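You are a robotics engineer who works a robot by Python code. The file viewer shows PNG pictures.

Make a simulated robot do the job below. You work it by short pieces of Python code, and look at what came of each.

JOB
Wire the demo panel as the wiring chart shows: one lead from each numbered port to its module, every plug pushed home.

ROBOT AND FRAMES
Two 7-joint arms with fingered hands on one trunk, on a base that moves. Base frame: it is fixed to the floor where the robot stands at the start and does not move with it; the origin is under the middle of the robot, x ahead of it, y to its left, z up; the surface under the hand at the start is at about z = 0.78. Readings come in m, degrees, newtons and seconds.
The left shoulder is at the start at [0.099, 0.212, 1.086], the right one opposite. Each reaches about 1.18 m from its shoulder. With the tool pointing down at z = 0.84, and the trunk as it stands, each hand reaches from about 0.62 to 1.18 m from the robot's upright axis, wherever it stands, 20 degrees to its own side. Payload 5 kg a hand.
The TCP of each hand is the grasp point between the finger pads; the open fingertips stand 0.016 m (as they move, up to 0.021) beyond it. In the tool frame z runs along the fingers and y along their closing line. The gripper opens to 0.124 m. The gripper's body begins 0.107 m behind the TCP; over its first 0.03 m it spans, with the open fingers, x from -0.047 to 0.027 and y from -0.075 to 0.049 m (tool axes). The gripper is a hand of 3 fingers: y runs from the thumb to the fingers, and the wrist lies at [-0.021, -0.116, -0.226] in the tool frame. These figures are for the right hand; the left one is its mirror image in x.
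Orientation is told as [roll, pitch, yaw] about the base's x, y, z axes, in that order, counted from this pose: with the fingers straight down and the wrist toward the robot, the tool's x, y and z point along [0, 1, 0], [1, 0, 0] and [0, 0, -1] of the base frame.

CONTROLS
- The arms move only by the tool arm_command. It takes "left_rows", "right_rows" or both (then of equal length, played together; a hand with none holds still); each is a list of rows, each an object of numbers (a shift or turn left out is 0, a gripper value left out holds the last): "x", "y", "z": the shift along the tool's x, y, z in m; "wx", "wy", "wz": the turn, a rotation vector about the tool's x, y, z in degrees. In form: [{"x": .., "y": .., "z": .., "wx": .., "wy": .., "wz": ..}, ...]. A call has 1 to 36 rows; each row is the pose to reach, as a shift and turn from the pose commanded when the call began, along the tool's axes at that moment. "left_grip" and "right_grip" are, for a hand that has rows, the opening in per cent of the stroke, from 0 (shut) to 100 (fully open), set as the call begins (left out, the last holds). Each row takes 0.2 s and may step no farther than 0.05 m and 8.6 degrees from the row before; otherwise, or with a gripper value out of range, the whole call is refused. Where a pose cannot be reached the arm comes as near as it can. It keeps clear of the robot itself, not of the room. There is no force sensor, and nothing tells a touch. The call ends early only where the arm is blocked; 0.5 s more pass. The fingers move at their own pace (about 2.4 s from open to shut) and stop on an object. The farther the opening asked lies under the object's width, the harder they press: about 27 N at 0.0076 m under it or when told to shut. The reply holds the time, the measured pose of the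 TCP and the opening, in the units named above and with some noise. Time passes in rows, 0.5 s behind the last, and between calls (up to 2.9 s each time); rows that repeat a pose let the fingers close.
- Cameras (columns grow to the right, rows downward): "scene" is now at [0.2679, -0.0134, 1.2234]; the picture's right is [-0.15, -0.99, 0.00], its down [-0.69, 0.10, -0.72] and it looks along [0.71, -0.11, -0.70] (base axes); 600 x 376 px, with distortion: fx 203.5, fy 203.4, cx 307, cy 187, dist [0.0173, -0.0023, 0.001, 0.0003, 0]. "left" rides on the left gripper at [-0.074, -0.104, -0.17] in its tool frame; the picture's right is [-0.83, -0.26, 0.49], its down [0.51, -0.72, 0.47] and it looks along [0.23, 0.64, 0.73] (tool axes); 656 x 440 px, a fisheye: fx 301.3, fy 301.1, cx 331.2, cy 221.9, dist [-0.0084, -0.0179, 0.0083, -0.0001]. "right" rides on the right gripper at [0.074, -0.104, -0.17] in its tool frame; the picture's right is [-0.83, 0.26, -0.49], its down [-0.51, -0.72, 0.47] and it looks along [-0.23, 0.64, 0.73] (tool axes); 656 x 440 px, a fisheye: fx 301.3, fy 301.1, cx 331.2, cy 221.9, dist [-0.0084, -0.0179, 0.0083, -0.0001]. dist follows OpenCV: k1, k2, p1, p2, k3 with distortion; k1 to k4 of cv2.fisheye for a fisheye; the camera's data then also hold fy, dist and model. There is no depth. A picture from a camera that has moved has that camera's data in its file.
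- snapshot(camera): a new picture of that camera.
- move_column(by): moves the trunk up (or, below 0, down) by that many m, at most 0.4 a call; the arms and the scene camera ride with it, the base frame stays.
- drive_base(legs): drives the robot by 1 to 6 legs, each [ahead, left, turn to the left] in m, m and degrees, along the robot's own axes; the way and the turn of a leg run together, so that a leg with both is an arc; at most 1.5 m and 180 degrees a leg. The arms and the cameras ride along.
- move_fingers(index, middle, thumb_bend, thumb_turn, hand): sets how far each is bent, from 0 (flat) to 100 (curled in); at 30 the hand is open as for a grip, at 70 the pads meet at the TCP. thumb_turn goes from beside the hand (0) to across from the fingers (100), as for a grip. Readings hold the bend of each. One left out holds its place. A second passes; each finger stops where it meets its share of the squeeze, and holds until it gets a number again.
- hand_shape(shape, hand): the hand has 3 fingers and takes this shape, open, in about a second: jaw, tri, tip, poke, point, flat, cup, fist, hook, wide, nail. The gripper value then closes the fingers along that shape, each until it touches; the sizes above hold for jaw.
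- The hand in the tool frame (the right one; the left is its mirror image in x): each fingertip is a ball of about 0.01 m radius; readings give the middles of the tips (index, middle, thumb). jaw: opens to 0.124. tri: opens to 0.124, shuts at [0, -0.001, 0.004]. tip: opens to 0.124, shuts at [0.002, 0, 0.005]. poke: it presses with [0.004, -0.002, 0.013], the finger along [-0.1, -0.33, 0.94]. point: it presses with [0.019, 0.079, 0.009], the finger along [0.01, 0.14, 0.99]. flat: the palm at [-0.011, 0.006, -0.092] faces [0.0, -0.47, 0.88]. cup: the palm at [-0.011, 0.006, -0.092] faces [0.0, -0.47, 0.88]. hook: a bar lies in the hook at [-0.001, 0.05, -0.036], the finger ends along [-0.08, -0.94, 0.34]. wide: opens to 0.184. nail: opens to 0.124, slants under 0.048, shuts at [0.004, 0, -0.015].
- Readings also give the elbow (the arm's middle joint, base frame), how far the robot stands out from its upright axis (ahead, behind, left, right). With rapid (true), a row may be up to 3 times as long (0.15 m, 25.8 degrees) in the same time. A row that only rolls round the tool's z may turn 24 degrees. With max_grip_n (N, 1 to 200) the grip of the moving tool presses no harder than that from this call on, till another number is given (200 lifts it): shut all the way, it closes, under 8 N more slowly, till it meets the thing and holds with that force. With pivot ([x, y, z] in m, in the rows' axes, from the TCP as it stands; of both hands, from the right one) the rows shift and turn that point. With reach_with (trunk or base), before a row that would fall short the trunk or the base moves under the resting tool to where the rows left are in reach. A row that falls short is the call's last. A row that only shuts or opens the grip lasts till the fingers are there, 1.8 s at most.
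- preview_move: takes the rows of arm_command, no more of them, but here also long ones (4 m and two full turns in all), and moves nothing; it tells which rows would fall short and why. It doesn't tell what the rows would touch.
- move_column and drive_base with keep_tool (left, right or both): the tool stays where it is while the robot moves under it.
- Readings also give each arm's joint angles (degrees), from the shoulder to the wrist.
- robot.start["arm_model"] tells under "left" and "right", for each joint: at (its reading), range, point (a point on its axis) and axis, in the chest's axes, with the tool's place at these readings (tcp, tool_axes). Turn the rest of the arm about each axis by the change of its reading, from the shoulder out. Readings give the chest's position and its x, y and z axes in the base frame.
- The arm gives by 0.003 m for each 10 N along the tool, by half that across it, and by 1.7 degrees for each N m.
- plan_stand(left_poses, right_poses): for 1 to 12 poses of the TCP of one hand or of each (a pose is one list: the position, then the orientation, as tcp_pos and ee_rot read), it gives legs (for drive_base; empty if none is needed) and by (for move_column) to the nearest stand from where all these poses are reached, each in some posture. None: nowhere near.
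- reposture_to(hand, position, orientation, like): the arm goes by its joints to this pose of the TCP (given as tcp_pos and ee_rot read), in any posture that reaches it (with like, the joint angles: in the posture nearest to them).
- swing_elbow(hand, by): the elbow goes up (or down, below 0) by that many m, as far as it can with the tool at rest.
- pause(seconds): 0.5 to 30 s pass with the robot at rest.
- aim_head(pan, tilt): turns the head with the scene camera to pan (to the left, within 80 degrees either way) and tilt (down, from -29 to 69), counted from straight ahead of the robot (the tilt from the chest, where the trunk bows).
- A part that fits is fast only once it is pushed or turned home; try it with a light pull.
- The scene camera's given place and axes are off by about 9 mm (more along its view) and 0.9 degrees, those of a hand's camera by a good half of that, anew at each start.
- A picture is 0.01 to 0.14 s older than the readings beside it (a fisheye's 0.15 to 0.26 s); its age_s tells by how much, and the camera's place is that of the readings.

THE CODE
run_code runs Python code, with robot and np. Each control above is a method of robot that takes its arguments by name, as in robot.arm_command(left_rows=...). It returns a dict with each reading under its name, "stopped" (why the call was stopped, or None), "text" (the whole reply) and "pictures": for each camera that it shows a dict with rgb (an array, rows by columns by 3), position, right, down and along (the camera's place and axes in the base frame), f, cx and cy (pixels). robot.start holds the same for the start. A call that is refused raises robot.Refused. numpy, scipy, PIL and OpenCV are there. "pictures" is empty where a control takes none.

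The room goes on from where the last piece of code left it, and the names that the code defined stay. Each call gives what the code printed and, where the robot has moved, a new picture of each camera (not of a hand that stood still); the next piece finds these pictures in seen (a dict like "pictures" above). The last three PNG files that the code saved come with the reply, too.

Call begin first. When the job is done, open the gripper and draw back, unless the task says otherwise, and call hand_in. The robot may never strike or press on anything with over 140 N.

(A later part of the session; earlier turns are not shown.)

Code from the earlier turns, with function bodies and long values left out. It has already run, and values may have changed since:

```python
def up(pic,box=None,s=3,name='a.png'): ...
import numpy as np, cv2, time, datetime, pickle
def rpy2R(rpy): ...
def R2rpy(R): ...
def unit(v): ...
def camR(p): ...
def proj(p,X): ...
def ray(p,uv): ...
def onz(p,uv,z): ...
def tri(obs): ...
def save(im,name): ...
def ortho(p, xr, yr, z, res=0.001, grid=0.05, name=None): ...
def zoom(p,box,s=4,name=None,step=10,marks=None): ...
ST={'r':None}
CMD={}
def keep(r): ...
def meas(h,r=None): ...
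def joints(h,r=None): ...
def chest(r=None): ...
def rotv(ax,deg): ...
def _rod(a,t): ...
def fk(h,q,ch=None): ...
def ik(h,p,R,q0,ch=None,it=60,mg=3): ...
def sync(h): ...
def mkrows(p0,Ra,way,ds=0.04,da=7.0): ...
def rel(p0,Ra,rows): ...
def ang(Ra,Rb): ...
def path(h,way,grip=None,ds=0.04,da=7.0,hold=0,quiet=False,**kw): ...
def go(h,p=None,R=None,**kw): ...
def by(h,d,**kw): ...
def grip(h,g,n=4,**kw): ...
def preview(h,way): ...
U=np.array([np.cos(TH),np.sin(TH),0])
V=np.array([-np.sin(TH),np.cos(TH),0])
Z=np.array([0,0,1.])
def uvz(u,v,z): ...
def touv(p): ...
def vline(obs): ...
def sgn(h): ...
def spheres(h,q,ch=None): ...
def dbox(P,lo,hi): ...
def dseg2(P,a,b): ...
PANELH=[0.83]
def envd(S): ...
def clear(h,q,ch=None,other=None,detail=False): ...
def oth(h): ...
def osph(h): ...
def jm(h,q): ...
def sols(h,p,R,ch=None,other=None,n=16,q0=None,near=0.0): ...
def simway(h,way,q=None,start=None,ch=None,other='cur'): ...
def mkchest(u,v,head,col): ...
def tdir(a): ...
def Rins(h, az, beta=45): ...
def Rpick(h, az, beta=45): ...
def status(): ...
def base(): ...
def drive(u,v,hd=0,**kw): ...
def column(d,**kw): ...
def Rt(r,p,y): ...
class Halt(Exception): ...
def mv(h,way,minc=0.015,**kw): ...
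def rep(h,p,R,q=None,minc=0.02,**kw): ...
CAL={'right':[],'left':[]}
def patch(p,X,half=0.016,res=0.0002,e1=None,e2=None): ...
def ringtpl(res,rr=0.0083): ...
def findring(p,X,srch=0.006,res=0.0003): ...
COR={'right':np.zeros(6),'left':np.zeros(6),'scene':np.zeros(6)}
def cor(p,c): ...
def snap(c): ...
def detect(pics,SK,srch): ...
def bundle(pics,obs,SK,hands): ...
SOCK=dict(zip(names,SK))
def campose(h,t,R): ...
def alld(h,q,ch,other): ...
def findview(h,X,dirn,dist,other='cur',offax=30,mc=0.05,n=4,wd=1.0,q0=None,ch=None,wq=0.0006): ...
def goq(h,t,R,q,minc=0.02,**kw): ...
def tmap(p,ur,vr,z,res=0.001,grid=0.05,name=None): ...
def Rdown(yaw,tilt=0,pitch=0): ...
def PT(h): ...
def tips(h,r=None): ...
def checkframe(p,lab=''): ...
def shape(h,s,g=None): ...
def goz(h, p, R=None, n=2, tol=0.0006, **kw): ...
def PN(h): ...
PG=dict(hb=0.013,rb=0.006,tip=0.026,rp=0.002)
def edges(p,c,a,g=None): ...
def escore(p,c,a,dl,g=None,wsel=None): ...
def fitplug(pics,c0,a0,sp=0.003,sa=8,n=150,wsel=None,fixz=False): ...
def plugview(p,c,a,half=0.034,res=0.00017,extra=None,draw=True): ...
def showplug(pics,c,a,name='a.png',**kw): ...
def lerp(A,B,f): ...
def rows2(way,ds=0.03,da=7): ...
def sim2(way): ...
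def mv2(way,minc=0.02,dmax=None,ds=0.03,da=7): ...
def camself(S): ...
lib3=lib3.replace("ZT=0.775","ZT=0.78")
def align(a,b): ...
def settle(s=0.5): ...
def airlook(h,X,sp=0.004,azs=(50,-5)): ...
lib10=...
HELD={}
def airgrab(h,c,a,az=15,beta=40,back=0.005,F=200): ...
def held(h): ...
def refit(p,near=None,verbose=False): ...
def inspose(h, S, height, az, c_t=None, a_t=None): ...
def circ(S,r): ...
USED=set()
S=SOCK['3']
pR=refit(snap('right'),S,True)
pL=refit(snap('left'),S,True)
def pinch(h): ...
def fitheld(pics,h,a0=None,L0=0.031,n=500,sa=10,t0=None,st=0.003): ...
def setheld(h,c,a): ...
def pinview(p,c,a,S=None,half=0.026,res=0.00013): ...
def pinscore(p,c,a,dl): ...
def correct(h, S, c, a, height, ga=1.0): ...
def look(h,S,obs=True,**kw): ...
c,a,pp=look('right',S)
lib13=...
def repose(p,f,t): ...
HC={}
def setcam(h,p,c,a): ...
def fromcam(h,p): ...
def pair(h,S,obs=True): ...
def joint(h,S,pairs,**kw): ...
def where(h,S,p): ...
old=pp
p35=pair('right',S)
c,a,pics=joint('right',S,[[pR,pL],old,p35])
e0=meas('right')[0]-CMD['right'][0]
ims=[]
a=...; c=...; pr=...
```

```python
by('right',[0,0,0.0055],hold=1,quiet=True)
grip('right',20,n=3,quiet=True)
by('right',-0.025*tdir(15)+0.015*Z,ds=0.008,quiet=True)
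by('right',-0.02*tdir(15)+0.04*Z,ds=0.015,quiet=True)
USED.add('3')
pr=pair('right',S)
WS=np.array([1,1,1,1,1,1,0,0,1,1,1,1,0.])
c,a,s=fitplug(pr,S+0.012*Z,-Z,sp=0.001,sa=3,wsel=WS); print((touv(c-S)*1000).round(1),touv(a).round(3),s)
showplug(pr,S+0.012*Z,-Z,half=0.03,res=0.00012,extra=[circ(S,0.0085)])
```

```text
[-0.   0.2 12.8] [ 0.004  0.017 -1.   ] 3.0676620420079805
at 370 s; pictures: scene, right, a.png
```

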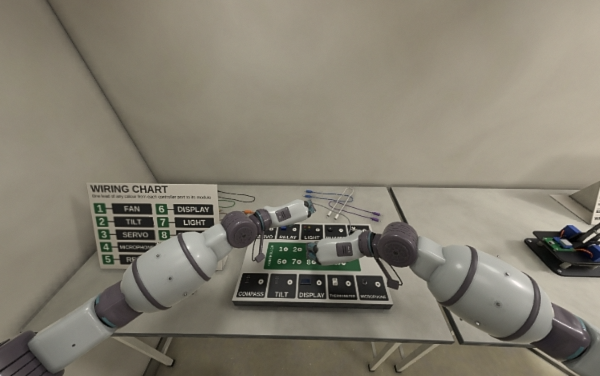

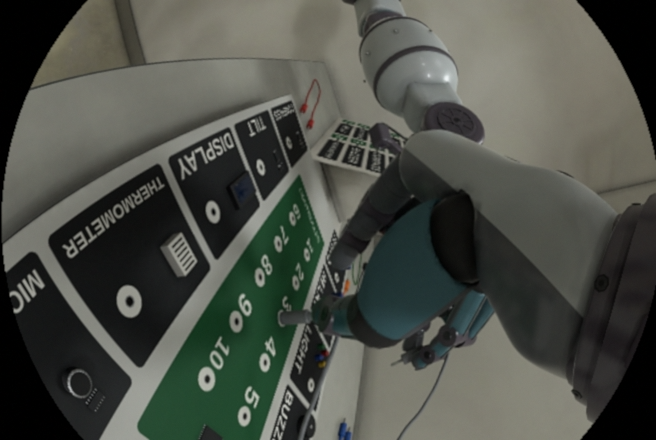

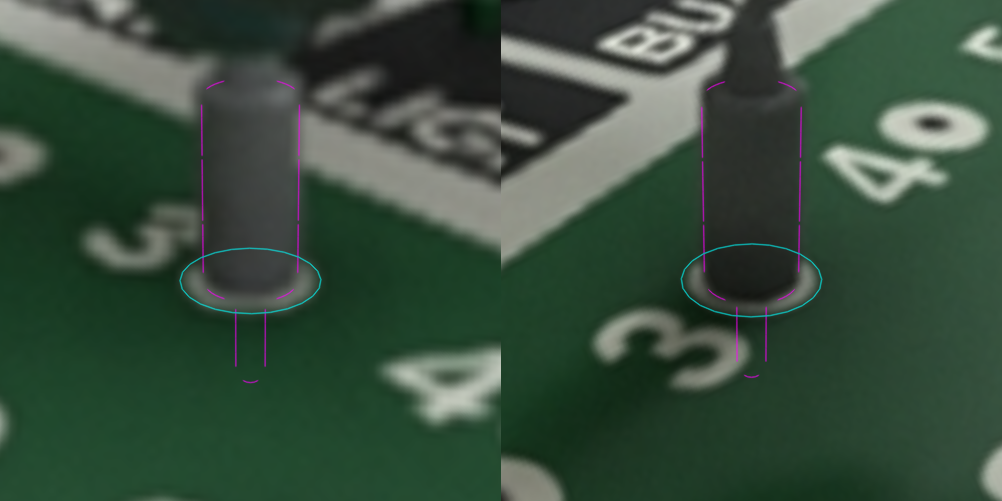

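```python
lib14=r'''
def plan_ins(h,name,az,oaz=None,odist=0.19,offax=40,odep=0.55,mc=0.035):
    S=SOCK[name]; t,R=inspose(h,S,0.032,az)
    q,e=ik(h,t,R,joints(h)); print('ins',q.round(),round(e,4),clear(h,ik(h,t-0.045*Z,R,q)[0],detail=True))
    o=oth(h); oaz=az-sgn(h)*65 if oaz is None else oaz
    ph=PANELH[0]; PANELH[0]=0.86
    try: to,Ro,qo=findview(o,S+0.02*Z,tdir(oaz)-odep*Z,odist,other=np.vstack([spheres(h,q),np.r_[t+0.02*Z,0.035],np.r_[t+0.08*Z,0.035]]),offax=offax,mc=mc,q0=np.array([60,42,-50,110,70,-35,-60.]),wq=0.002,n=2)
    finally: PANELH[0]=ph
    print('obs tcp',touv(to).round(3))
    return {h:(t,R),o:(to,Ro)}
def upw(w,d,hs=('left','right')): return {h:(w[h][0]+np.array(d),w[h][1]) for h in w if h in hs}
def measure(h,name,name_png='a.png',**kw):
    S=SOCK[name]; prs=[pair(h,S)]
    for dz in (0.009,0.009):
        by(h,[0,0,-dz],hold=1,quiet=True); prs.append(pair(h,S))
    c,a,pics=joint(h,S,prs,**kw); ST['prs']=prs
    save(np.hstack([pinview(p,c,a,half=0.016) for p in pics]),name_png)
    return c,a
def push(h,name,c,a,png='a.png',maxlag=0.007):
    S=SOCK[name]
    correct(h,S,c,a,0.007)
    for ht in (0.0025,0.0015,0.0012):
        pr=pair(h,S,False); c,a=fromcam(h,pr[0]); e=c+PG['tip']*a-S
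        if ht==0.0012 and np.hypot(*e[:2])<0.0005: break
        correct(h,S,c,a,ht,ga=0)
    pr=pair(h,S); c,a=where(h,S,pr[0]); ims=[np.vstack([pinview(p,c,a,half=0.016) for p in pr])]
    z0=(c+PG['tip']*a-S)[2]; tot=0; log=[]
    for dz in (0.005,0.005,0.005,0.004,0.003,0.002,0.002,0.002):
        by(h,[0,0,-dz],ds=0.002,hold=1,quiet=True); tot+=dz
        pr=pair(h,S,len(log)<2); c,a=fromcam(h,pr[0]); e=touv(c+PG['tip']*a-S); lag=e[2]-(z0-tot)
        if len(log)<2: ims.append(np.vstack([pinview(p,c,a,half=0.016) for p in pr]))
        log.append((np.round(e*1000,1).tolist(),round(lag*1000,1)))
        if lag>maxlag or (lag>0.004 and e[2]>-0.003) or e[2]<-0.018: break
    pr=pair(h,S); ims.append(np.vstack([pinview(p,c,a,half=0.016) for p in pr]))
    print(log,ST['r'][h+'_width']); save(np.hstack(ims),png); ST['lag']=lag
WS=np.array([1,1,1,1,1,1,0,0,1,1,1,1,0.])
def release(h,name,png='b.png',g=19,back=0.025):
    S=SOCK[name]; zt=CMD[h][1][:,2]; d=unit([zt[0],zt[1],0])
    by(h,[0,0,max(0,ST['lag']-0.002)],hold=1,quiet=True)
    grip(h,g,n=3,quiet=True)
    by(h,-back*d+0.015*Z,ds=0.008,quiet=True)
    by(h,-0.015*d+0.045*Z,ds=0.015,quiet=True)
    USED.add(name); pr=pair(h,S)
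    c,a,s=fitplug(pr,S+0.0125*Z,-Z,sp=0.001,sa=3,wsel=WS); print('seat',name,(touv(c-S)*1000).round(1),touv(a).round(3),round(s,1))
    showplug(pr,S+0.012*Z,-Z,name=png,half=0.022,res=0.00014,extra=[circ(S,0.0085)])
'''
open('lib14.py','w').write(lib14); exec(lib14)
at=np.array([-0.64,-0.2,0.74]); HELD['left']=(PT('left')+0.004*at,unit(at))
w=plan_ins('left','SERVO',0)
way=[dict(right=(CMD['right'][0]+uvz(-0.03,-0.03,0.06),CMD['right'][1])),upw(w,0.04*Z,['left']),upw(w,0.05*Z,['right']),w]
for i in range(1,5): print(sim2(way[:i]))
```

```text
ins [ 61.  55. -57. 109.  75. -27. -63.] 0.0 {'table': (0.094, 'cam'), 'panel': (0.049, 'cam'), 'chart': (0.027, 'flange'), 'camself': (0.079, 'cam')}
view right cost 0.003 dist 0.196 dir [ 0.36  0.8  -0.48] incam [-0.65  0.    0.76] clear 0.035 [ 64.  28. -56.  90.  73. -12. -48.]
obs tcp [ 0.883 -0.028  0.927]
{'clear': 0.065, 'what': 'right camself:cam row 2', 'ikerr': 0.0, 'jm': {'left': 34, 'right': 14}, 'dmax': 0.178, 'ql': [52.0, 42.0, -50.0, 110.0, 67.0, -14.0, -56.0], 'qr': [49.0, 58.0, -45.0, 130.0, 76.0, -38.0, -65.0]}
{'clear': 0.065, 'what': 'right camself:cam row 2', 'ikerr': 0.0, 'jm': {'left': 32, 'right': 14}, 'dmax': 0.267, 'ql': [61.0, 55.0, -53.0, 111.0, 75.0, -31.0, -60.0], 'qr': [49.0, 58.0, -45.0, 130.0, 76.0, -38.0, -65.0]}
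{'clear': 0.054, 'what': 'left other:idx row 15', 'ikerr': 0.0, 'jm': {'left': 32, 'right': 14}, 'dmax': 0.267, 'ql': [61.0, 55.0, -53.0, 111.0, 75.0, -31.0, -60.0], 'qr': [58.0, 22.0, -41.0, 93.0, 66.0, -25.0, -49.0]}
{'clear': 0.042, 'what': 'right panel:bulge1 row 20', 'ikerr': 0.0, 'jm': {'left': 32, 'right': 14}, 'dmax': 0.267, 'ql': [59.0, 54.0, -54.0, 109.0, 75.0, -29.0, -64.0], 'qr': [57.0, 23.0, -44.0, 90.0, 74.0, -20.0, -57.0]}
at 370 s; pictures: none, as the robot has not moved
```

```python
lib14=lib14.replace("PANELH[0]=0.86","PANELH[0]=0.89"); open('lib14.py','w').write(lib14); exec(lib14)
w=plan_ins('left','SERVO',10,oaz=65,odist=0.22,odep=0.65)
way=[dict(right=(CMD['right'][0]+uvz(-0.03,-0.05,0.14),CMD['right'][1])),upw(w,0.04*Z,['left']),upw(w,0.12*Z,['right']),w]
mv2(way,dmax=0.40)
c,a=measure('left','SERVO')
```

```text
ins [ 48.  48. -41. 113.  52. -36. -46.] 0.0 {'table': (0.094, 'cam'), 'panel': (0.044, 'cam'), 'chart': (0.051, 'flange'), 'camself': (0.075, 'cam')}
view right cost 0.002 dist 0.225 dir [ 0.35  0.76 -0.55] incam [-0.65 -0.02  0.76] clear 0.035 [ 65.  30. -55.  95.  67. -18. -50.]
obs tcp [ 0.867 -0.03   0.959]
mv2 [0.771 0.018 0.884] [ 49.  49. -44. 113.  51. -34. -43.] [ 0.865 -0.028  0.959] [ 60.  26. -48.  95.  67. -24. -56.]
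pin [ 4.5  1.9 10.5] axis [ 0.071  0.08  -0.994] s 3.9 [ 0.5 -0.5  0.6 -0.6  0.8] a_tool [-0.57 -0.26  0.78]
at 378 s; pictures: scene, right, left, a.png
```

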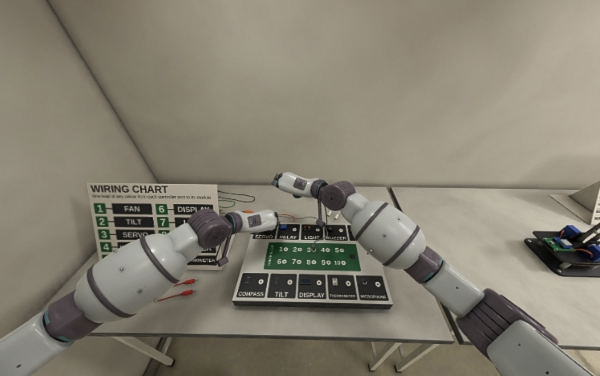

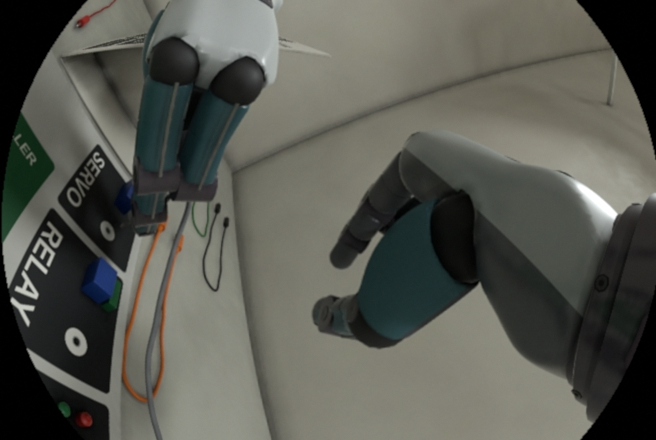

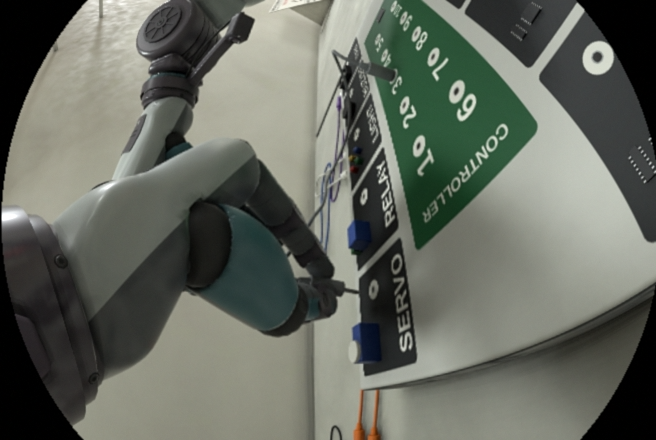

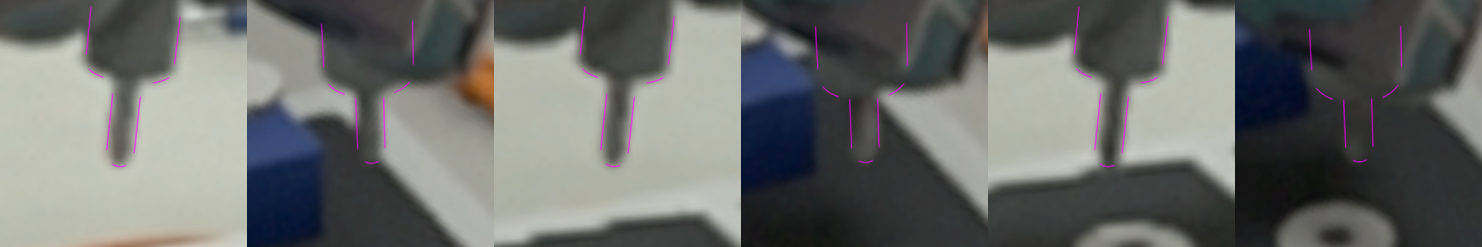

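```python
push('left','SERVO',c,a)
```

```text
pin [ 0.6 -0.5  1.1] axis [-0.    -0.001 -1.   ]
refit: few rings 1
refit: few rings 1
[([0.8, -0.0, -2.5], np.float64(1.5)), ([0.4, 0.0, -7.4], np.float64(1.6)), ([0.0, -0.0, -9.6], np.float64(4.3)), ([-0.0, -0.3, -13.9], np.float64(4.1)), ([-0.1, 0.0, -14.9], np.float64(6.1)), ([-0.1, 0.1, -15.0], np.float64(7.9))] 0.0044
at 391 s; pictures: scene, left, a.png
```

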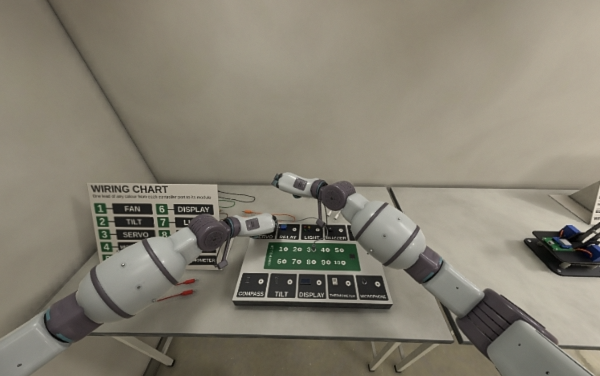

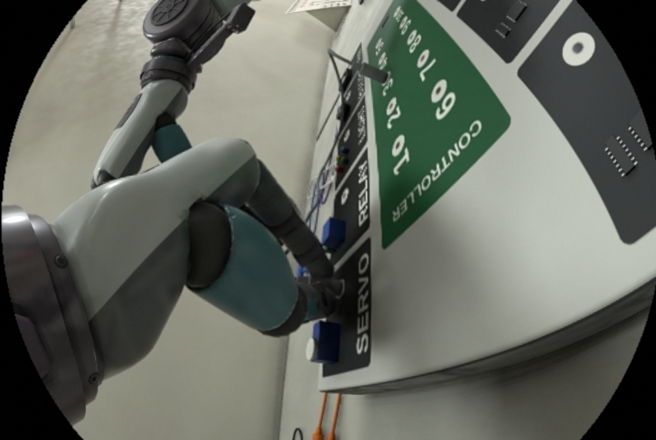

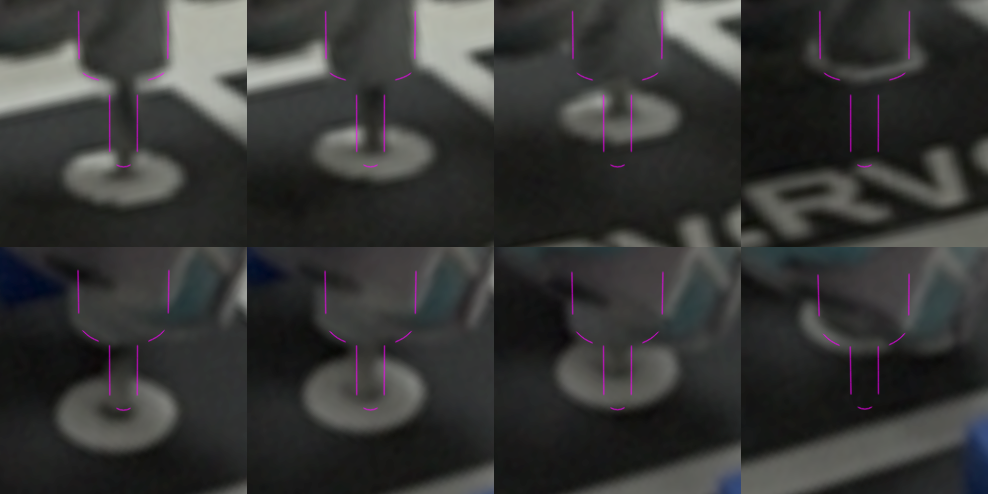

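```python
release('left','SERVO')
mv2([dict(right=(CMD['right'][0]+uvz(-0.03,-0.06,0.16),CMD['right'][1]),left=(CMD['left'][0]+uvz(-0.08,0,0.1),CMD['left'][1])),
     dict(left=(uvz(0.6,0.05,1.2),Rins('left',-20,45)),right=(uvz(0.72,-0.25,1.1),Rins('right',10,30)))])
settle()
tmap(snap('right'),(0.48,1.12),(-0.52,0.35),0.82,0.001,name='a.png')
```

```text
refit: few rings 1
seat SERVO [-0.8 -0.2 14. ] [-0.011 -0.037 -0.999] 3.5
mv2 [0.601 0.05  1.198] [ 68.  68. -29. 135. 101. -59. -68.] [ 0.722 -0.248  1.099] [ 76.  52. -44. 117.  87. -68. -56.]
at 401 s; pictures: scene, right, left, b.png, a.png
```

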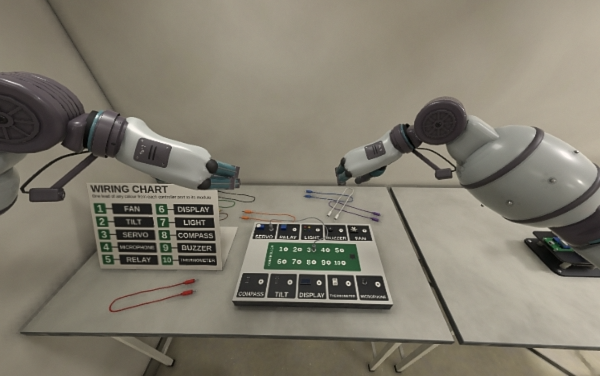

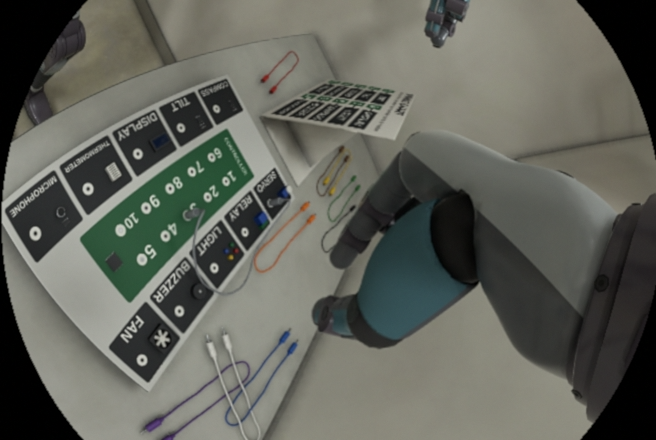

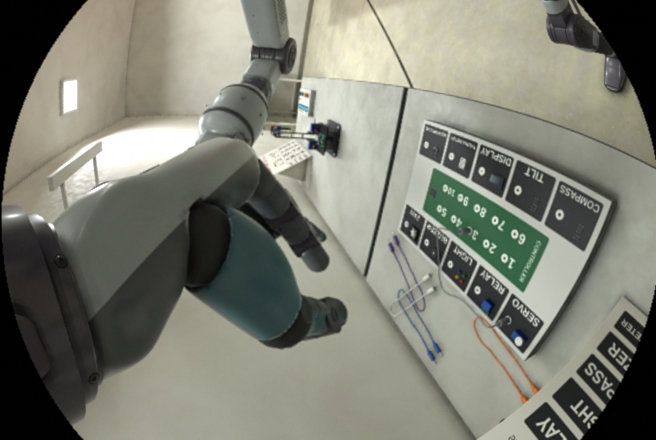

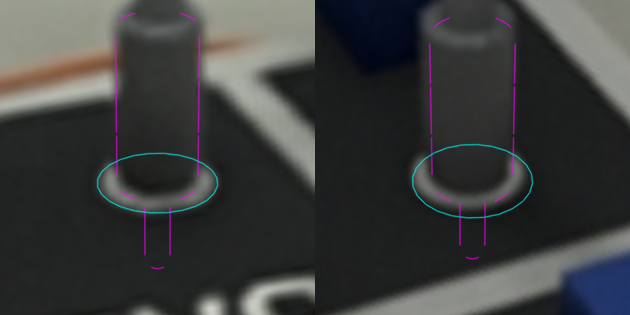

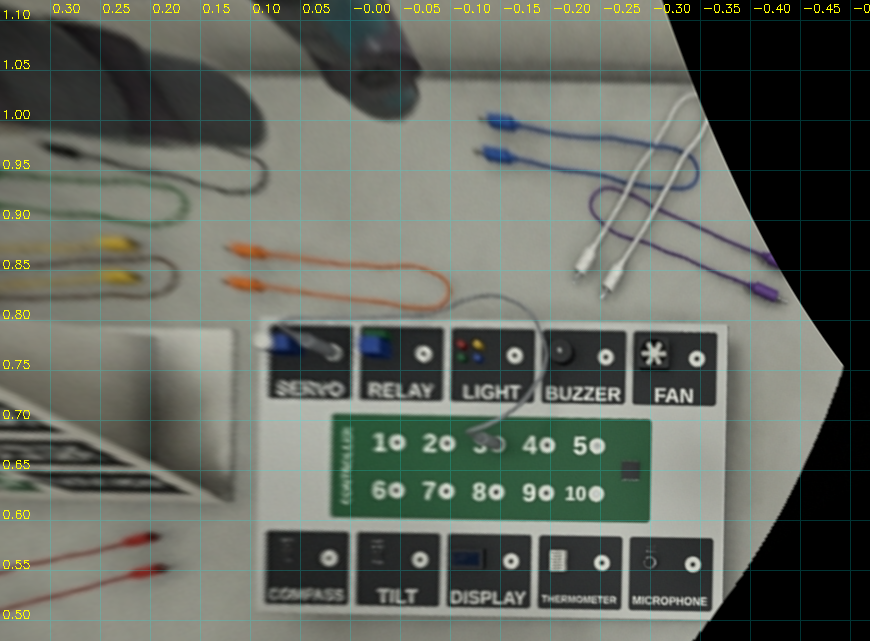

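```python
lib15=r'''
WS=np.array([1,1,1,1,1,1,0,0,1.5,1.5,0,0,0.])
def azof(a): t=touv(a); return float(np.degrees(np.arctan2(t[1],t[0])))
def lying(p,guess,png='a.png',z=0.786,sp=0.004,half=0.07):
    out=[]
    for u,v,az in guess:
        c,a,s=fitplug([p],uvz(u,v,z),tdir(az),sp=sp,sa=12,n=250,fixz=True); out.append((c,azof(a))); print('plug',touv(c).round(4),round(azof(a),1),round(s,1))
    m=touv(np.mean([o[0] for o in out],0)); res=half/250
    ur=(m[0]-half,m[0]+half); vr=(m[1]-half*1.3,m[1]+half*1.3)
    im=tmap(p,ur,vr,z,res,0.02)
    for c,az in out:
        for e in edges(p,c,tdir(az))[0]:
            Q=touv(onz(p,proj(p,e),z)); cv2.polylines(im,[np.round(np.c_[vr[1]-Q[:,1],ur[1]-Q[:,0]]/res*16).astype(np.int32)],False,(255,0,255),1,cv2.LINE_AA,4)
    save(im,png); return out
def drag(h,G,R,shift,R2=None,minc=0.005):
    shape(h,'tip',18); pg=G-R@PT(h); pg[2]=0.798
    mv(h,(pg+0.025*Z,R),hold=1,quiet=True,minc=minc); e=meas(h)[0]-CMD[h][0]; e[2]=0
    mv(h,(pg-0.6*e,R),ds=0.008,hold=1,quiet=True,minc=minc)
    grip(h,8,n=3,max_grip_n=4,quiet=True); print('drag w',ST['r'][h+'_width'],'z',meas(h)[0][2])
    mv(h,(CMD[h][0]+shift,R if R2 is None else R2),ds=0.007,da=3,hold=1,quiet=True,minc=minc)
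    grip(h,20,n=3,max_grip_n=200,quiet=True)
    by(h,0.035*Z,ds=0.012,quiet=True)
def nailpick(h,G,R,minc=0.0,zc=0.790):
    shape(h,'nail',18); G=np.array([G[0],G[1],zc]); pg=G-R@PN(h)
    mv(h,(pg+0.025*Z,R),hold=1,quiet=True,minc=minc)
    mv(h,(pg+0.006*Z,R),ds=0.008,hold=1,quiet=True,minc=minc); e=meas(h)[0]-CMD[h][0]; e[2]=0
    go(h,pg-0.7*e,ds=0.004,hold=1,quiet=True); print('tips',touv(tips(h))[[0,2]].round(4).tolist())
    grip(h,0,n=5,max_grip_n=5,quiet=True); w0=ST['r'][h+'_width']
    by(h,0.04*Z,ds=0.006,hold=1,quiet=True); print('pick w',w0,ST['r'][h+'_width'],ST['r'][h+'_fingertips'][::2])
'''
open('lib15.py','w').write(lib15); exec(lib15)
G=uvz(0.90,0.147,0.786); Rg=Rpick('right',80,58)
print(simway('right',[(uvz(0.85,-0.05,1.05),Rdown(20)),(G+0.1*Z-0.06*tdir(80),Rg),(G+0.012*Z,Rg)]))
mv('right',[(uvz(0.85,-0.05,1.05),Rdown(20)),(G+0.1*Z-0.06*tdir(80),Rg)],quiet=True); settle(); status()
pl_=lying(snap('right'),[(0.899,0.146,83),(0.862,0.15,83)])
```

```text
{'clear': 0.024, 'what': 'chart:cam', 'ikerr': np.float64(0.0), 'jm': 20, 'q': array([ 64.,  -3., -51.,  65.,  11., -53.,  74.])}
left [0.602 0.051 1.198] [ 68.   68.6 -28.6 134.7 101.4 -58.9 -67.7] {'lwall': (0.106, 'elbow'), 'camself': (0.042, 'cam')}
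right [0.887 0.088 0.883] [ 64.5   4.2 -47.8  80.7  15.5 -63.8  71.1] {'table': (0.112, 'elbow'), 'panel': (0.072, 'elbow'), 'chart': (0.072, 'cam'), 'camself': (0.12, 'cam')}
plug [0.8971 0.1464 0.786 ] 84.4 4.8
plug [0.8613 0.1506 0.786 ] 84.4 4.7
at 406 s; pictures: scene, right, a.png
```

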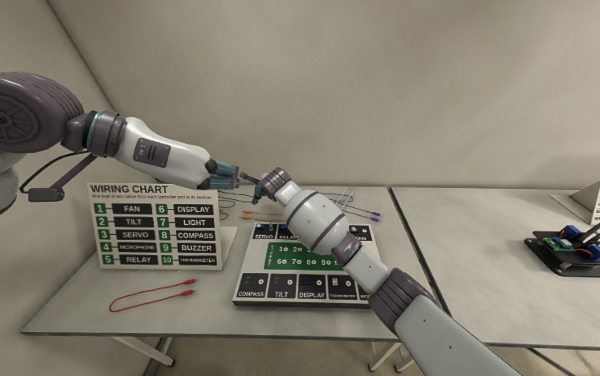

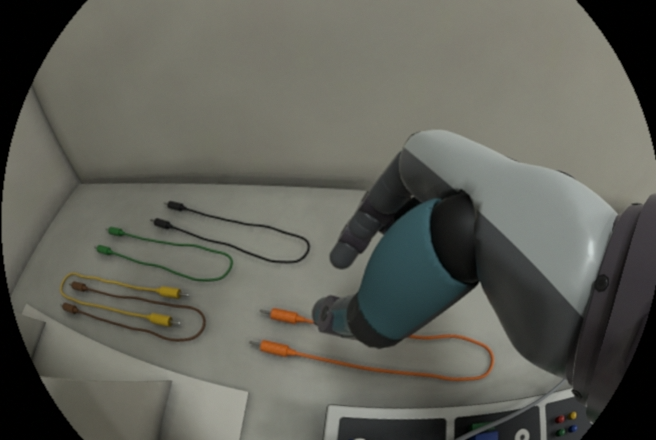

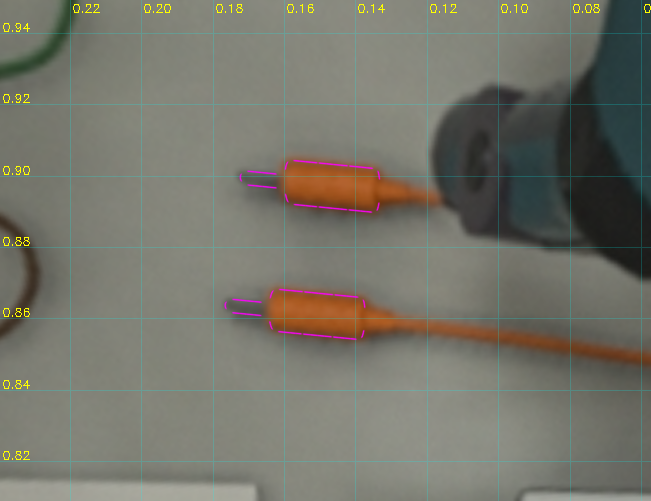

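```python
lib3=lib3.replace("    dv=np.maximum(0,np.maximum(0.172","    if len(P)>9: o['panel'][:9]=dbox(P[:9],(0.54,-0.37,0.7),(0.80,0.05,0.875))-r[:9]\n    if len(P)>9: o['panel'][:9]=np.minimum(o['panel'][:9],dbox(P[:9],(0.5,-0.39,0.7),(0.82,0.11,PANELH[0]))-r[:9])\n    dv=np.maximum(0,np.maximum(0.172")
open('lib3.py','w').write(lib3); exec(lib3)
def elbow(h,by_):
    r=keep(robot.swing_elbow(hand=h,by=float(by_))); print('elbow',touv(r[h+'_elbow']).round(3),joints(h),(1000*(meas(h)[0]-CMD[h][0])).round(1))
print(touv(ST['r']['right_elbow']))
elbow('right',0.15)
G,az=pl_[0]
drag('right',G,Rpick('right',80,58),uvz(0.042,-0.018,0),Rpick('right',70,58))
G=G+uvz(0.042,-0.018,0)
mv('right',(G+0.1*Z-0.07*tdir(70),Rpick('right',70,62)),quiet=True); settle(); status()
g=touv(G); pl_=lying(snap('right'),[(g[0],g[1],68),(0.8613,0.15,84)])
```

```text
[ 0.45092209 -0.33546893  0.9607    ]
elbow [ 0.537 -0.414  1.108] [ 87.5  14.6 -83.9  80.8  30.4 -53.1 100.5] [-3.8 -0.  -2.8]
drag w 0.0079 z 0.7968
left [0.602 0.051 1.198] [ 67.9  68.6 -28.7 134.7 101.3 -58.9 -67.7] {'lwall': (0.106, 'elbow'), 'camself': (0.042, 'cam')}
right [0.915 0.064 0.883] [ 88.1  12.5 -83.   77.6  27.8 -61.8 105. ] {'panel': (0.109, 'flange'), 'chart': (0.071, 'cam')}
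plug [0.9396 0.1321 0.786 ] 71.7 4.7
plug [0.8617 0.1489 0.786 ] 84.4 4.9
at 419 s; pictures: scene, right, a.png
```

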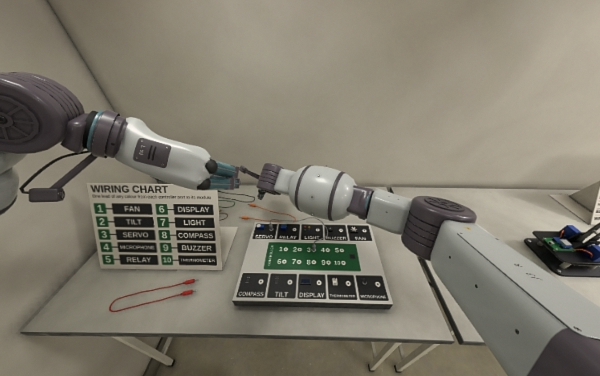

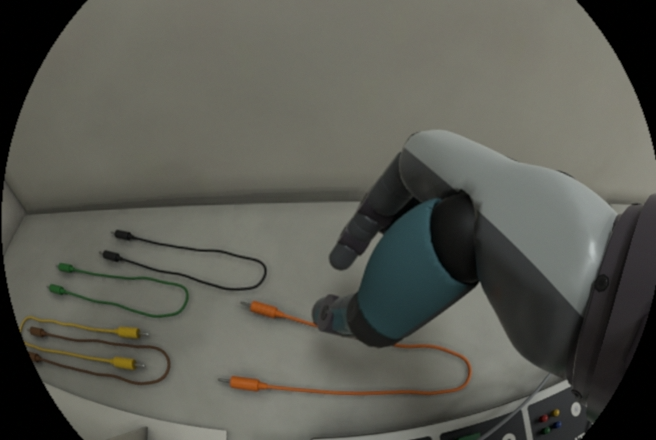

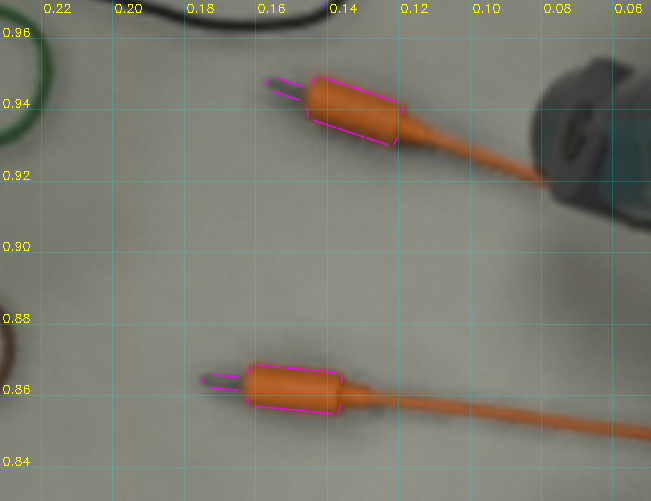

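```python
G,az=pl_[0]
nailpick('right',G,Rpick('right',az,65))
save(zoom(snap('right'),(280,220,400,320),3,step=0),'b.png')
assert ST['r']['right_width']>0.002
mv('left',(uvz(0.53,0.08,1.12),Rins('left',-30,45)),grip=35,quiet=True)
Rh=Rpick('right',50,15)
way=[(uvz(0.92,0.09,1.0),Rpick('right',65,55)),(uvz(0.89,0.08,1.20),Rpick('right',60,35)),(uvz(0.885,0.075,1.40),Rh)]
print(simway('right',way))
mv('right',way,ds=0.02,quiet=True); settle(1.0)
mv('right',(uvz(0.74,-0.10,1.45),Rh),ds=0.0088,quiet=True); settle(25); status()
```

```text
tips [[0.9601, 0.1265, 0.7919], [0.919, 0.1376, 0.7924]]
pick w 0.0061 0.0051 [[0.0068, 0.0097, -0.0134], [0.0032, -0.0166, -0.0168]]
{'clear': 0.032, 'what': 'chart:cam', 'ikerr': np.float64(0.0), 'jm': 25, 'q': array([101.,  13., -60., 101.,  14., -80., 139.])}
left [0.531 0.079 1.118] [ 45.3  85.8 -22.6 139.  119.5 -45.  -97.5] {'lwall': (0.069, 'elbow'), 'camself': (0.06, 'cam')}
right [ 0.74  -0.098  1.45 ] [ 99.5  31.9 -47.9 128.8  27.6 -93.  136.8] {'self': (0.092, 'wrist'), 'camself': (0.113, 'cam')}
at 472 s; pictures: scene, right, left, b.png
```

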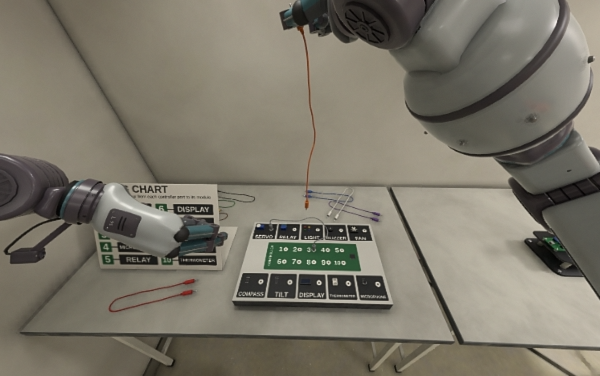

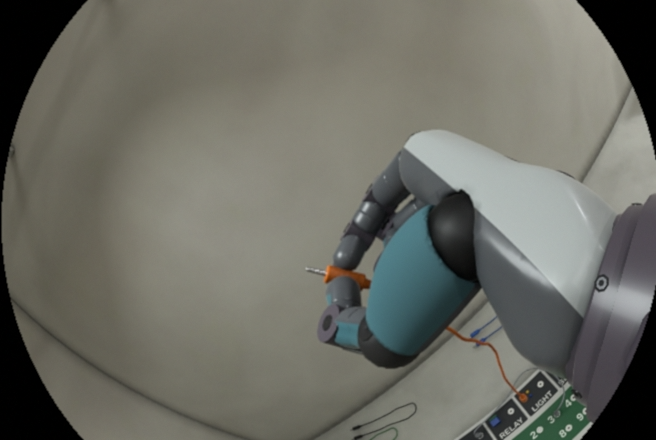

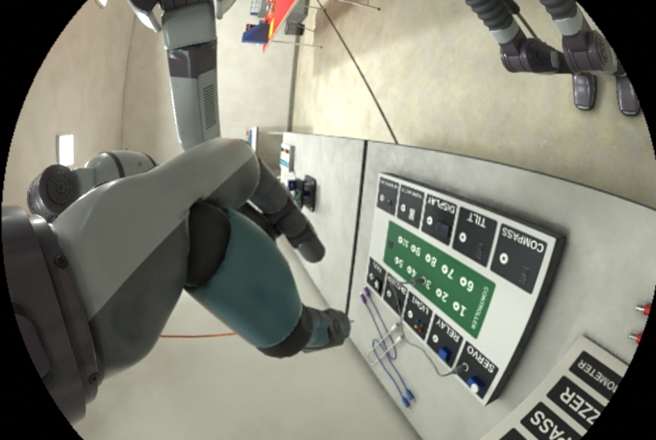

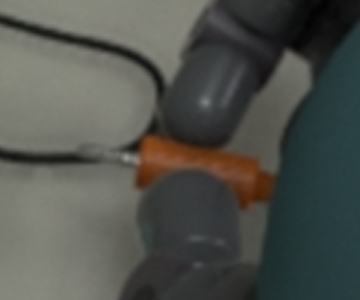

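```python
X,e=tri([(snap('right'),(523,397)),(snap('scene'),(306.5,204))]); print(touv(X),e,touv(pinch('right')))
c,a,views=airlook('left',X,sp=0.006)
showplug(views,c,a,half=0.03,res=0.0002)
```

```text
[ 0.72776145 -0.11966785  0.98895242] [array([-1.6,  1.4]), array([1.2, 0.1])] [ 0.72871676 -0.10598519  1.45805404]
hang [ 0.7318 -0.1282  0.9968] [-0.163  0.125 -0.979] 4.76
at 477 s; pictures: scene, left, a.png
```

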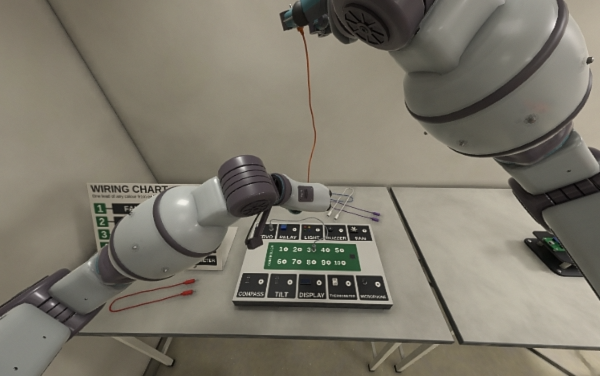

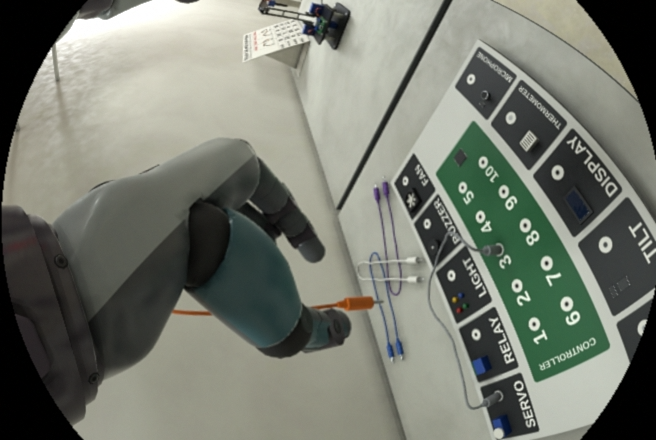

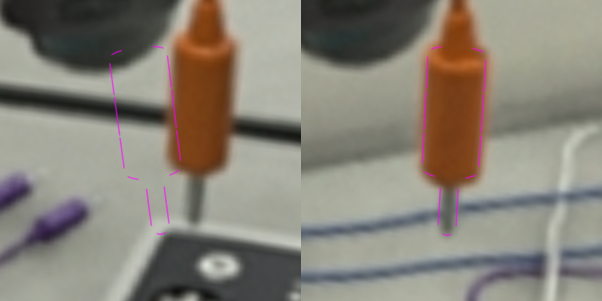

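```python
lib16=r'''
COL=dict(orange=(165,85,35),red=(150,35,30),yellow=(190,160,40),green=(40,110,50),blue=(40,65,140),purple=(95,45,130),brown=(85,55,35),black=(28,28,28),white=(190,190,185),grey=(95,97,98))
CUR=['orange']
def coarse(p,X,half=0.045,res=0.0005,angs=(-24,-12,0,12,24)):
    v=unit(X-p['position']); e2=unit(-Z+(Z@v)*v); e1=np.cross(e2,v); best=(-9,)
    col=np.sqrt(np.array(COL[CUR[0]],np.float32))
    for t in np.radians(angs):
        f1=np.cos(t)*e1+np.sin(t)*e2; f2=np.cross(v,f1)
        im=np.sqrt(patch(p,X,half,res,f1,f2).astype(np.float32)); n0=round(half/res)
        box=lambda I,w,h: cv2.blur(I,(w,h))
        m=box(im,17,37); sd=np.sqrt(np.maximum(0,box(im*im,17,37)-m*m).sum(-1)); side=box(im,7,37); end=box(im,7,7)
        sh=lambda I,dx,dy: np.roll(I,(-dy,-dx),(0,1))
        D=lambda A: np.tanh(np.linalg.norm(m-A,axis=-1)/5)
        s=2*np.sqrt(D(sh(side,-17,0))*D(sh(side,17,0)))+0.5*(np.sqrt(D(sh(end,-9,31))*D(sh(end,9,31)))+0.5*np.sqrt(D(sh(end,-12,-32))*D(sh(end,12,-32))))-0.3*sd
        d=m-col; dm=d.mean(-1,keepdims=True); s-=0.3*np.linalg.norm(d-dm,axis=-1)+0.12*np.abs(dm[...,0])
        yy,xx=np.mgrid[:s.shape[0],:s.shape[1]]; s-=0.3*((xx-n0)**2+(yy-n0)**2)*(res/0.03)**2
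        i,j=np.unravel_index(s.argmax(),s.shape)
        if s[i,j]>best[0]: best=(s[i,j],proj(p,X+(j-n0)*res*f1+(i-n0)*res*f2),np.cross(f2,v))
    return best
def airfit(views,X):
    cs=[coarse(p,X) for p in views]; Y,e=tri([(p,c[1]) for p,c in zip(views,cs)])
    a0=unit(np.cross(cs[0][2],cs[1][2])); a0*=-np.sign(a0[2])
    c,a,s=fitplug(views,Y,a0,sp=0.0012,sa=6,n=100); print('hang',touv(c).round(4),touv(a).round(3),round(s,2),'coarse',[round(float(c[0]),1) for c in cs],e,'moved',(touv(c-X)*1000).round())
    return c,a
def airlook(h,X,azs=(50,-5),png='a.png'):
    views=[]
    for az in azs:
        az*=sgn(h); mv(h,(X+0.068*Z-0.06*tdir(az),Rins(h,az,42)),hold=1,quiet=True,minc=0.0); settle(); views.append(snap(h))
    c,a=airfit(views,X); showplug(views,c,a,name=png,half=0.03,res=0.0002)
    return c,a,views
'''
open('lib16.py','w').write(lib16); exec(lib16)
c,a=airfit(views,X); showplug(views,c,a,half=0.03,res=0.0002)
```

```text
hang [ 0.7193 -0.1233  1.0031] [ 0.027  0.043 -0.999] 6.96 coarse [2.0, 2.0] [array([-0.4,  0.1]), array([0.4, 0. ])] moved [-8. -4. 14.]
at 477 s; pictures: a.png
```

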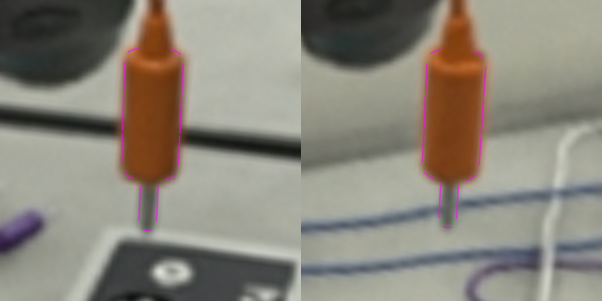

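```python
lib10=lib10.replace("HELD[h]=(R.T@(c-t),R.T@a)\n    print('grab'","at=unit(R.T@a+np.array([0,-0.2,0])); HELD[h]=(PT(h)+back*at,at)\n    print('grab'").replace("beta=40,back","beta=38,back").replace("HELD={}","HELD=globals().get('HELD',{})").replace("plugview(p0,c,a),plugview(p1,c,a)","plugview(p0,c,a,0.028,0.0002),plugview(p1,c,a,0.028,0.0002)")
lib10=lib10[:lib10.index("def airlook")]+lib10[lib10.index("HELD=globals"):]
open('lib10.py','w').write(lib10); exec(lib10)
save(airgrab('left',c,a),'a.png')
def swapway(A):
    B=oth(A); s=sgn(A); m=lambda v: -0.14+s*(v+0.14)   # mirror about v=-0.14
    RA=Rdown(0,30*s,30)
    return [{B:(uvz(0.72,m(-0.10),1.08),Rins(B,-45*s,48))},
     {B:(uvz(0.72,m(-0.02),1.10),Rins(B,-60*s,50)),A:(uvz(0.74,m(-0.28),1.33),RA)},
     {B:(uvz(0.72,m(-0.02),1.15),Rins(B,-65*s,52)),A:(uvz(0.72,m(-0.36),1.20),Rins(A,-10*s,15))},
     {B:(uvz(0.72,m(-0.02),1.22),Rins(B,-70*s,55)),A:(uvz(0.72,m(-0.36),1.13),Rins(A,40*s,55))},
     {B:(uvz(0.74,m(-0.11),1.41),Rins(B,-70*s,60)),A:(uvz(0.72,m(-0.18),1.03),Rins(A,40*s,55))},
     {A:(uvz(0.73,m(-0.14),1.01),Rins(A,40*s,55))}]
way=swapway('right')
for i in (2,3,4,6): print(sim2(way[:i]))
```

```text
grab left [ 0.4 -0.4  0.1] 0.0055 [[-0.004, 0.0115, 0.0054], [0.0019, -0.0138, 0.0029]]
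{'clear': 0.037, 'what': 'left camself:cam row 12', 'ikerr': 0.0002, 'jm': {'left': 27, 'right': 13}, 'dmax': 0.424, 'ql': [74.0, 45.0, -41.0, 101.0, 118.0, -82.0, -120.0], 'qr': [103.0, 43.0, -45.0, 91.0, 99.0, -102.0, 52.0]}
{'clear': 0.034, 'what': 'right camself:cam row 29', 'ikerr': 0.0002, 'jm': {'left': 27, 'right': 13}, 'dmax': 0.424, 'ql': [78.0, 43.0, -40.0, 98.0, 122.0, -87.0, -122.0], 'qr': [84.0, 55.0, -37.0, 110.0, 94.0, -84.0, -37.0]}
{'clear': 0.026, 'what': 'right camself:cam row 33', 'ikerr': 0.0002, 'jm': {'left': 22, 'right': 13}, 'dmax': 0.424, 'ql': [83.0, 41.0, -38.0, 95.0, 127.0, -93.0, -122.0], 'qr': [58.0, 57.0, -21.0, 107.0, 117.0, -74.0, -117.0]}
{'clear': 0.022, 'what': 'left camself:cam row 47', 'ikerr': 0.0002, 'jm': {'left': 22, 'right': 13}, 'dmax': 0.424, 'ql': [100.0, 29.0, -38.0, 86.0, 129.0, -91.0, -112.0], 'qr': [59.0, 40.0, -38.0, 111.0, 94.0, -61.0, -107.0]}
at 484 s; pictures: scene, left, a.png
```

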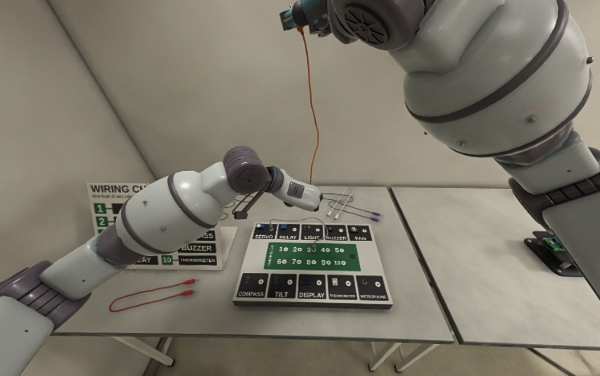

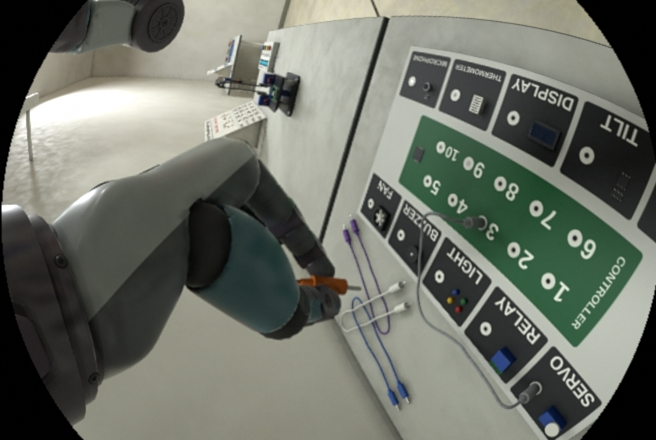

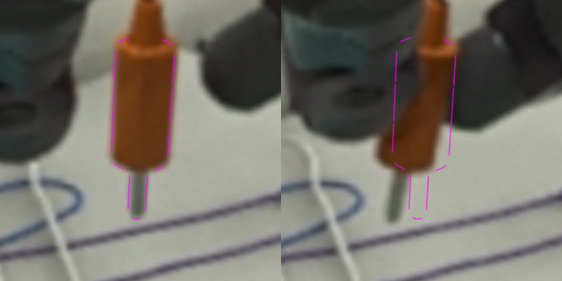

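```python
def swap(A,wait=25):
    B=oth(A); s=sgn(A)
    mv2(swapway(A),minc=0.012,dmax=0.44); print('widths',ST['r'][A+'_width'],ST['r'][B+'_width'])
    grip(A,35,n=4,max_grip_n=200,quiet=True)
    by(A,-0.09*tdir(40*s)+0.04*Z,ds=0.015,quiet=True)
    shape(A,'tip',35); settle(wait)
    X=pinch(B)+uvz(-0.015,-0.015*s,-0.397)
    pa,ps=snap(A),snap('scene'); ca=coarse(pa,X,0.07)
    d=ray(pa,ca[1]); Y=pa['position']+d*((X-pa['position'])@d); print('guess',touv(X).round(3),touv(Y).round(3),round(float(ca[0]),1))
    return Y if ca[0]>0.8 else X
X=swap('right')
c,a,views=airlook('right',X)
```

```text
mv2 [ 0.739 -0.107  1.409] [ 100.   29.  -37.   86.  128.  -91. -112.] [ 0.73  -0.14   1.009] [  58.   39.  -37.  110.   94.  -62. -107.]
widths 0.0026 0.0037
guess [ 0.726 -0.125  1.01 ] [ 0.714 -0.118  1.018] 1.5
hang [ 0.7112 -0.127   1.0232] [-0.144 -0.266 -0.953] 5.39 coarse [1.7, 1.6] [array([-0.4, -0.2]), array([ 0.4, -0. ])] moved [-3. -9.  5.]
at 534 s; pictures: scene, right, left, a.png
```

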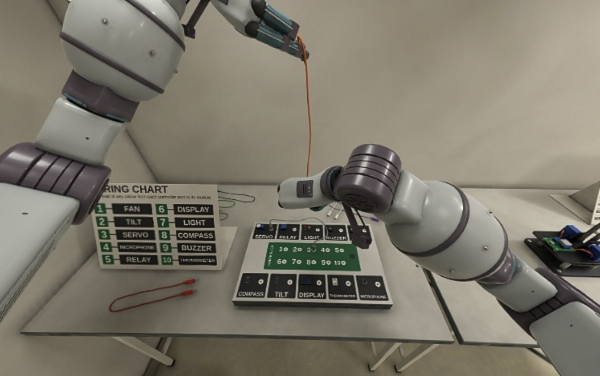

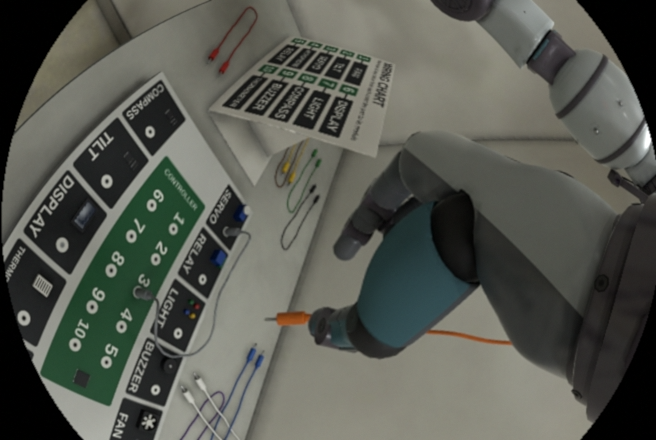

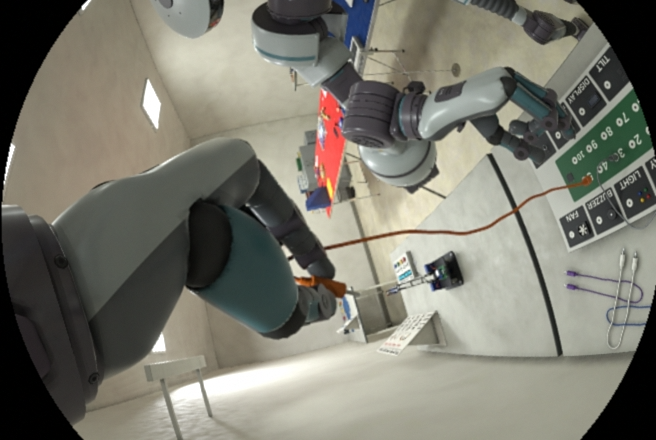

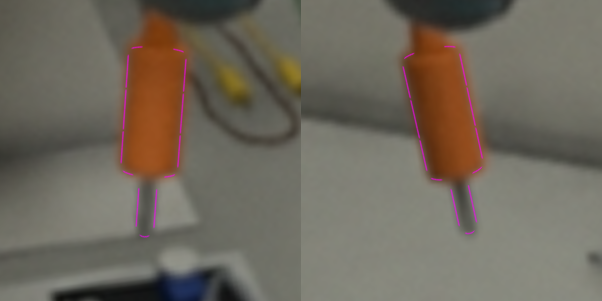

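```python
save(airgrab('right',c,a),'b.png')
# reference picture of the empty panel
ZP=SOCK['1'][2]; RES=0.0004; UR=(0.49,0.82); VR=(-0.40,0.12)
U0=USED.copy(); USED=set()
acc=0; ws=0
us=np.arange(UR[1],UR[0],-RES); vs=np.arange(VR[1],VR[0],-RES); W=us[:,None,None]*U+vs[None,:,None]*V+ZP*Z
for h in ('right','left'):
    for c_ in CAL[h]:
        p=refit(cor(c_,COR[h])); uv=proj(p,W); im=tmap(p,UR,VR,ZP,RES,0).astype(np.float32)
        d=W-p['position']; L=np.linalg.norm(d,axis=-1); wgt=(np.abs(d[...,2])/L**2)**5
        x=uv[...,0] if h=='right' else 662-uv[...,0]
        ok=(uv[...,0]>3)&(uv[...,0]<652)&(uv[...,1]>3)&(uv[...,1]<436)&(np.hypot(uv[...,0]-331,uv[...,1]-222)<315)&~((x>305)&(uv[...,1]>120)&((uv[...,1]<365)|(x>470)))
        wgt=wgt*cv2.blur(cv2.erode(ok.astype(np.float32),np.ones((15,15))),(15,15)); acc=acc+im*wgt[...,None]; ws=ws+wgt
USED=U0
REF=(acc/(ws[...,None]+1e-12)).clip(0,255).astype(np.uint8); save(REF,'a.png'); np.save('ref.npy',REF)
```

```text
grab right [0.5 0.2 1.6] 0.0055 [[0.003, 0.0093, 0.0049], [-0.002, -0.0149, 0.0034]]
at 542 s; pictures: scene, right, b.png, a.png
```

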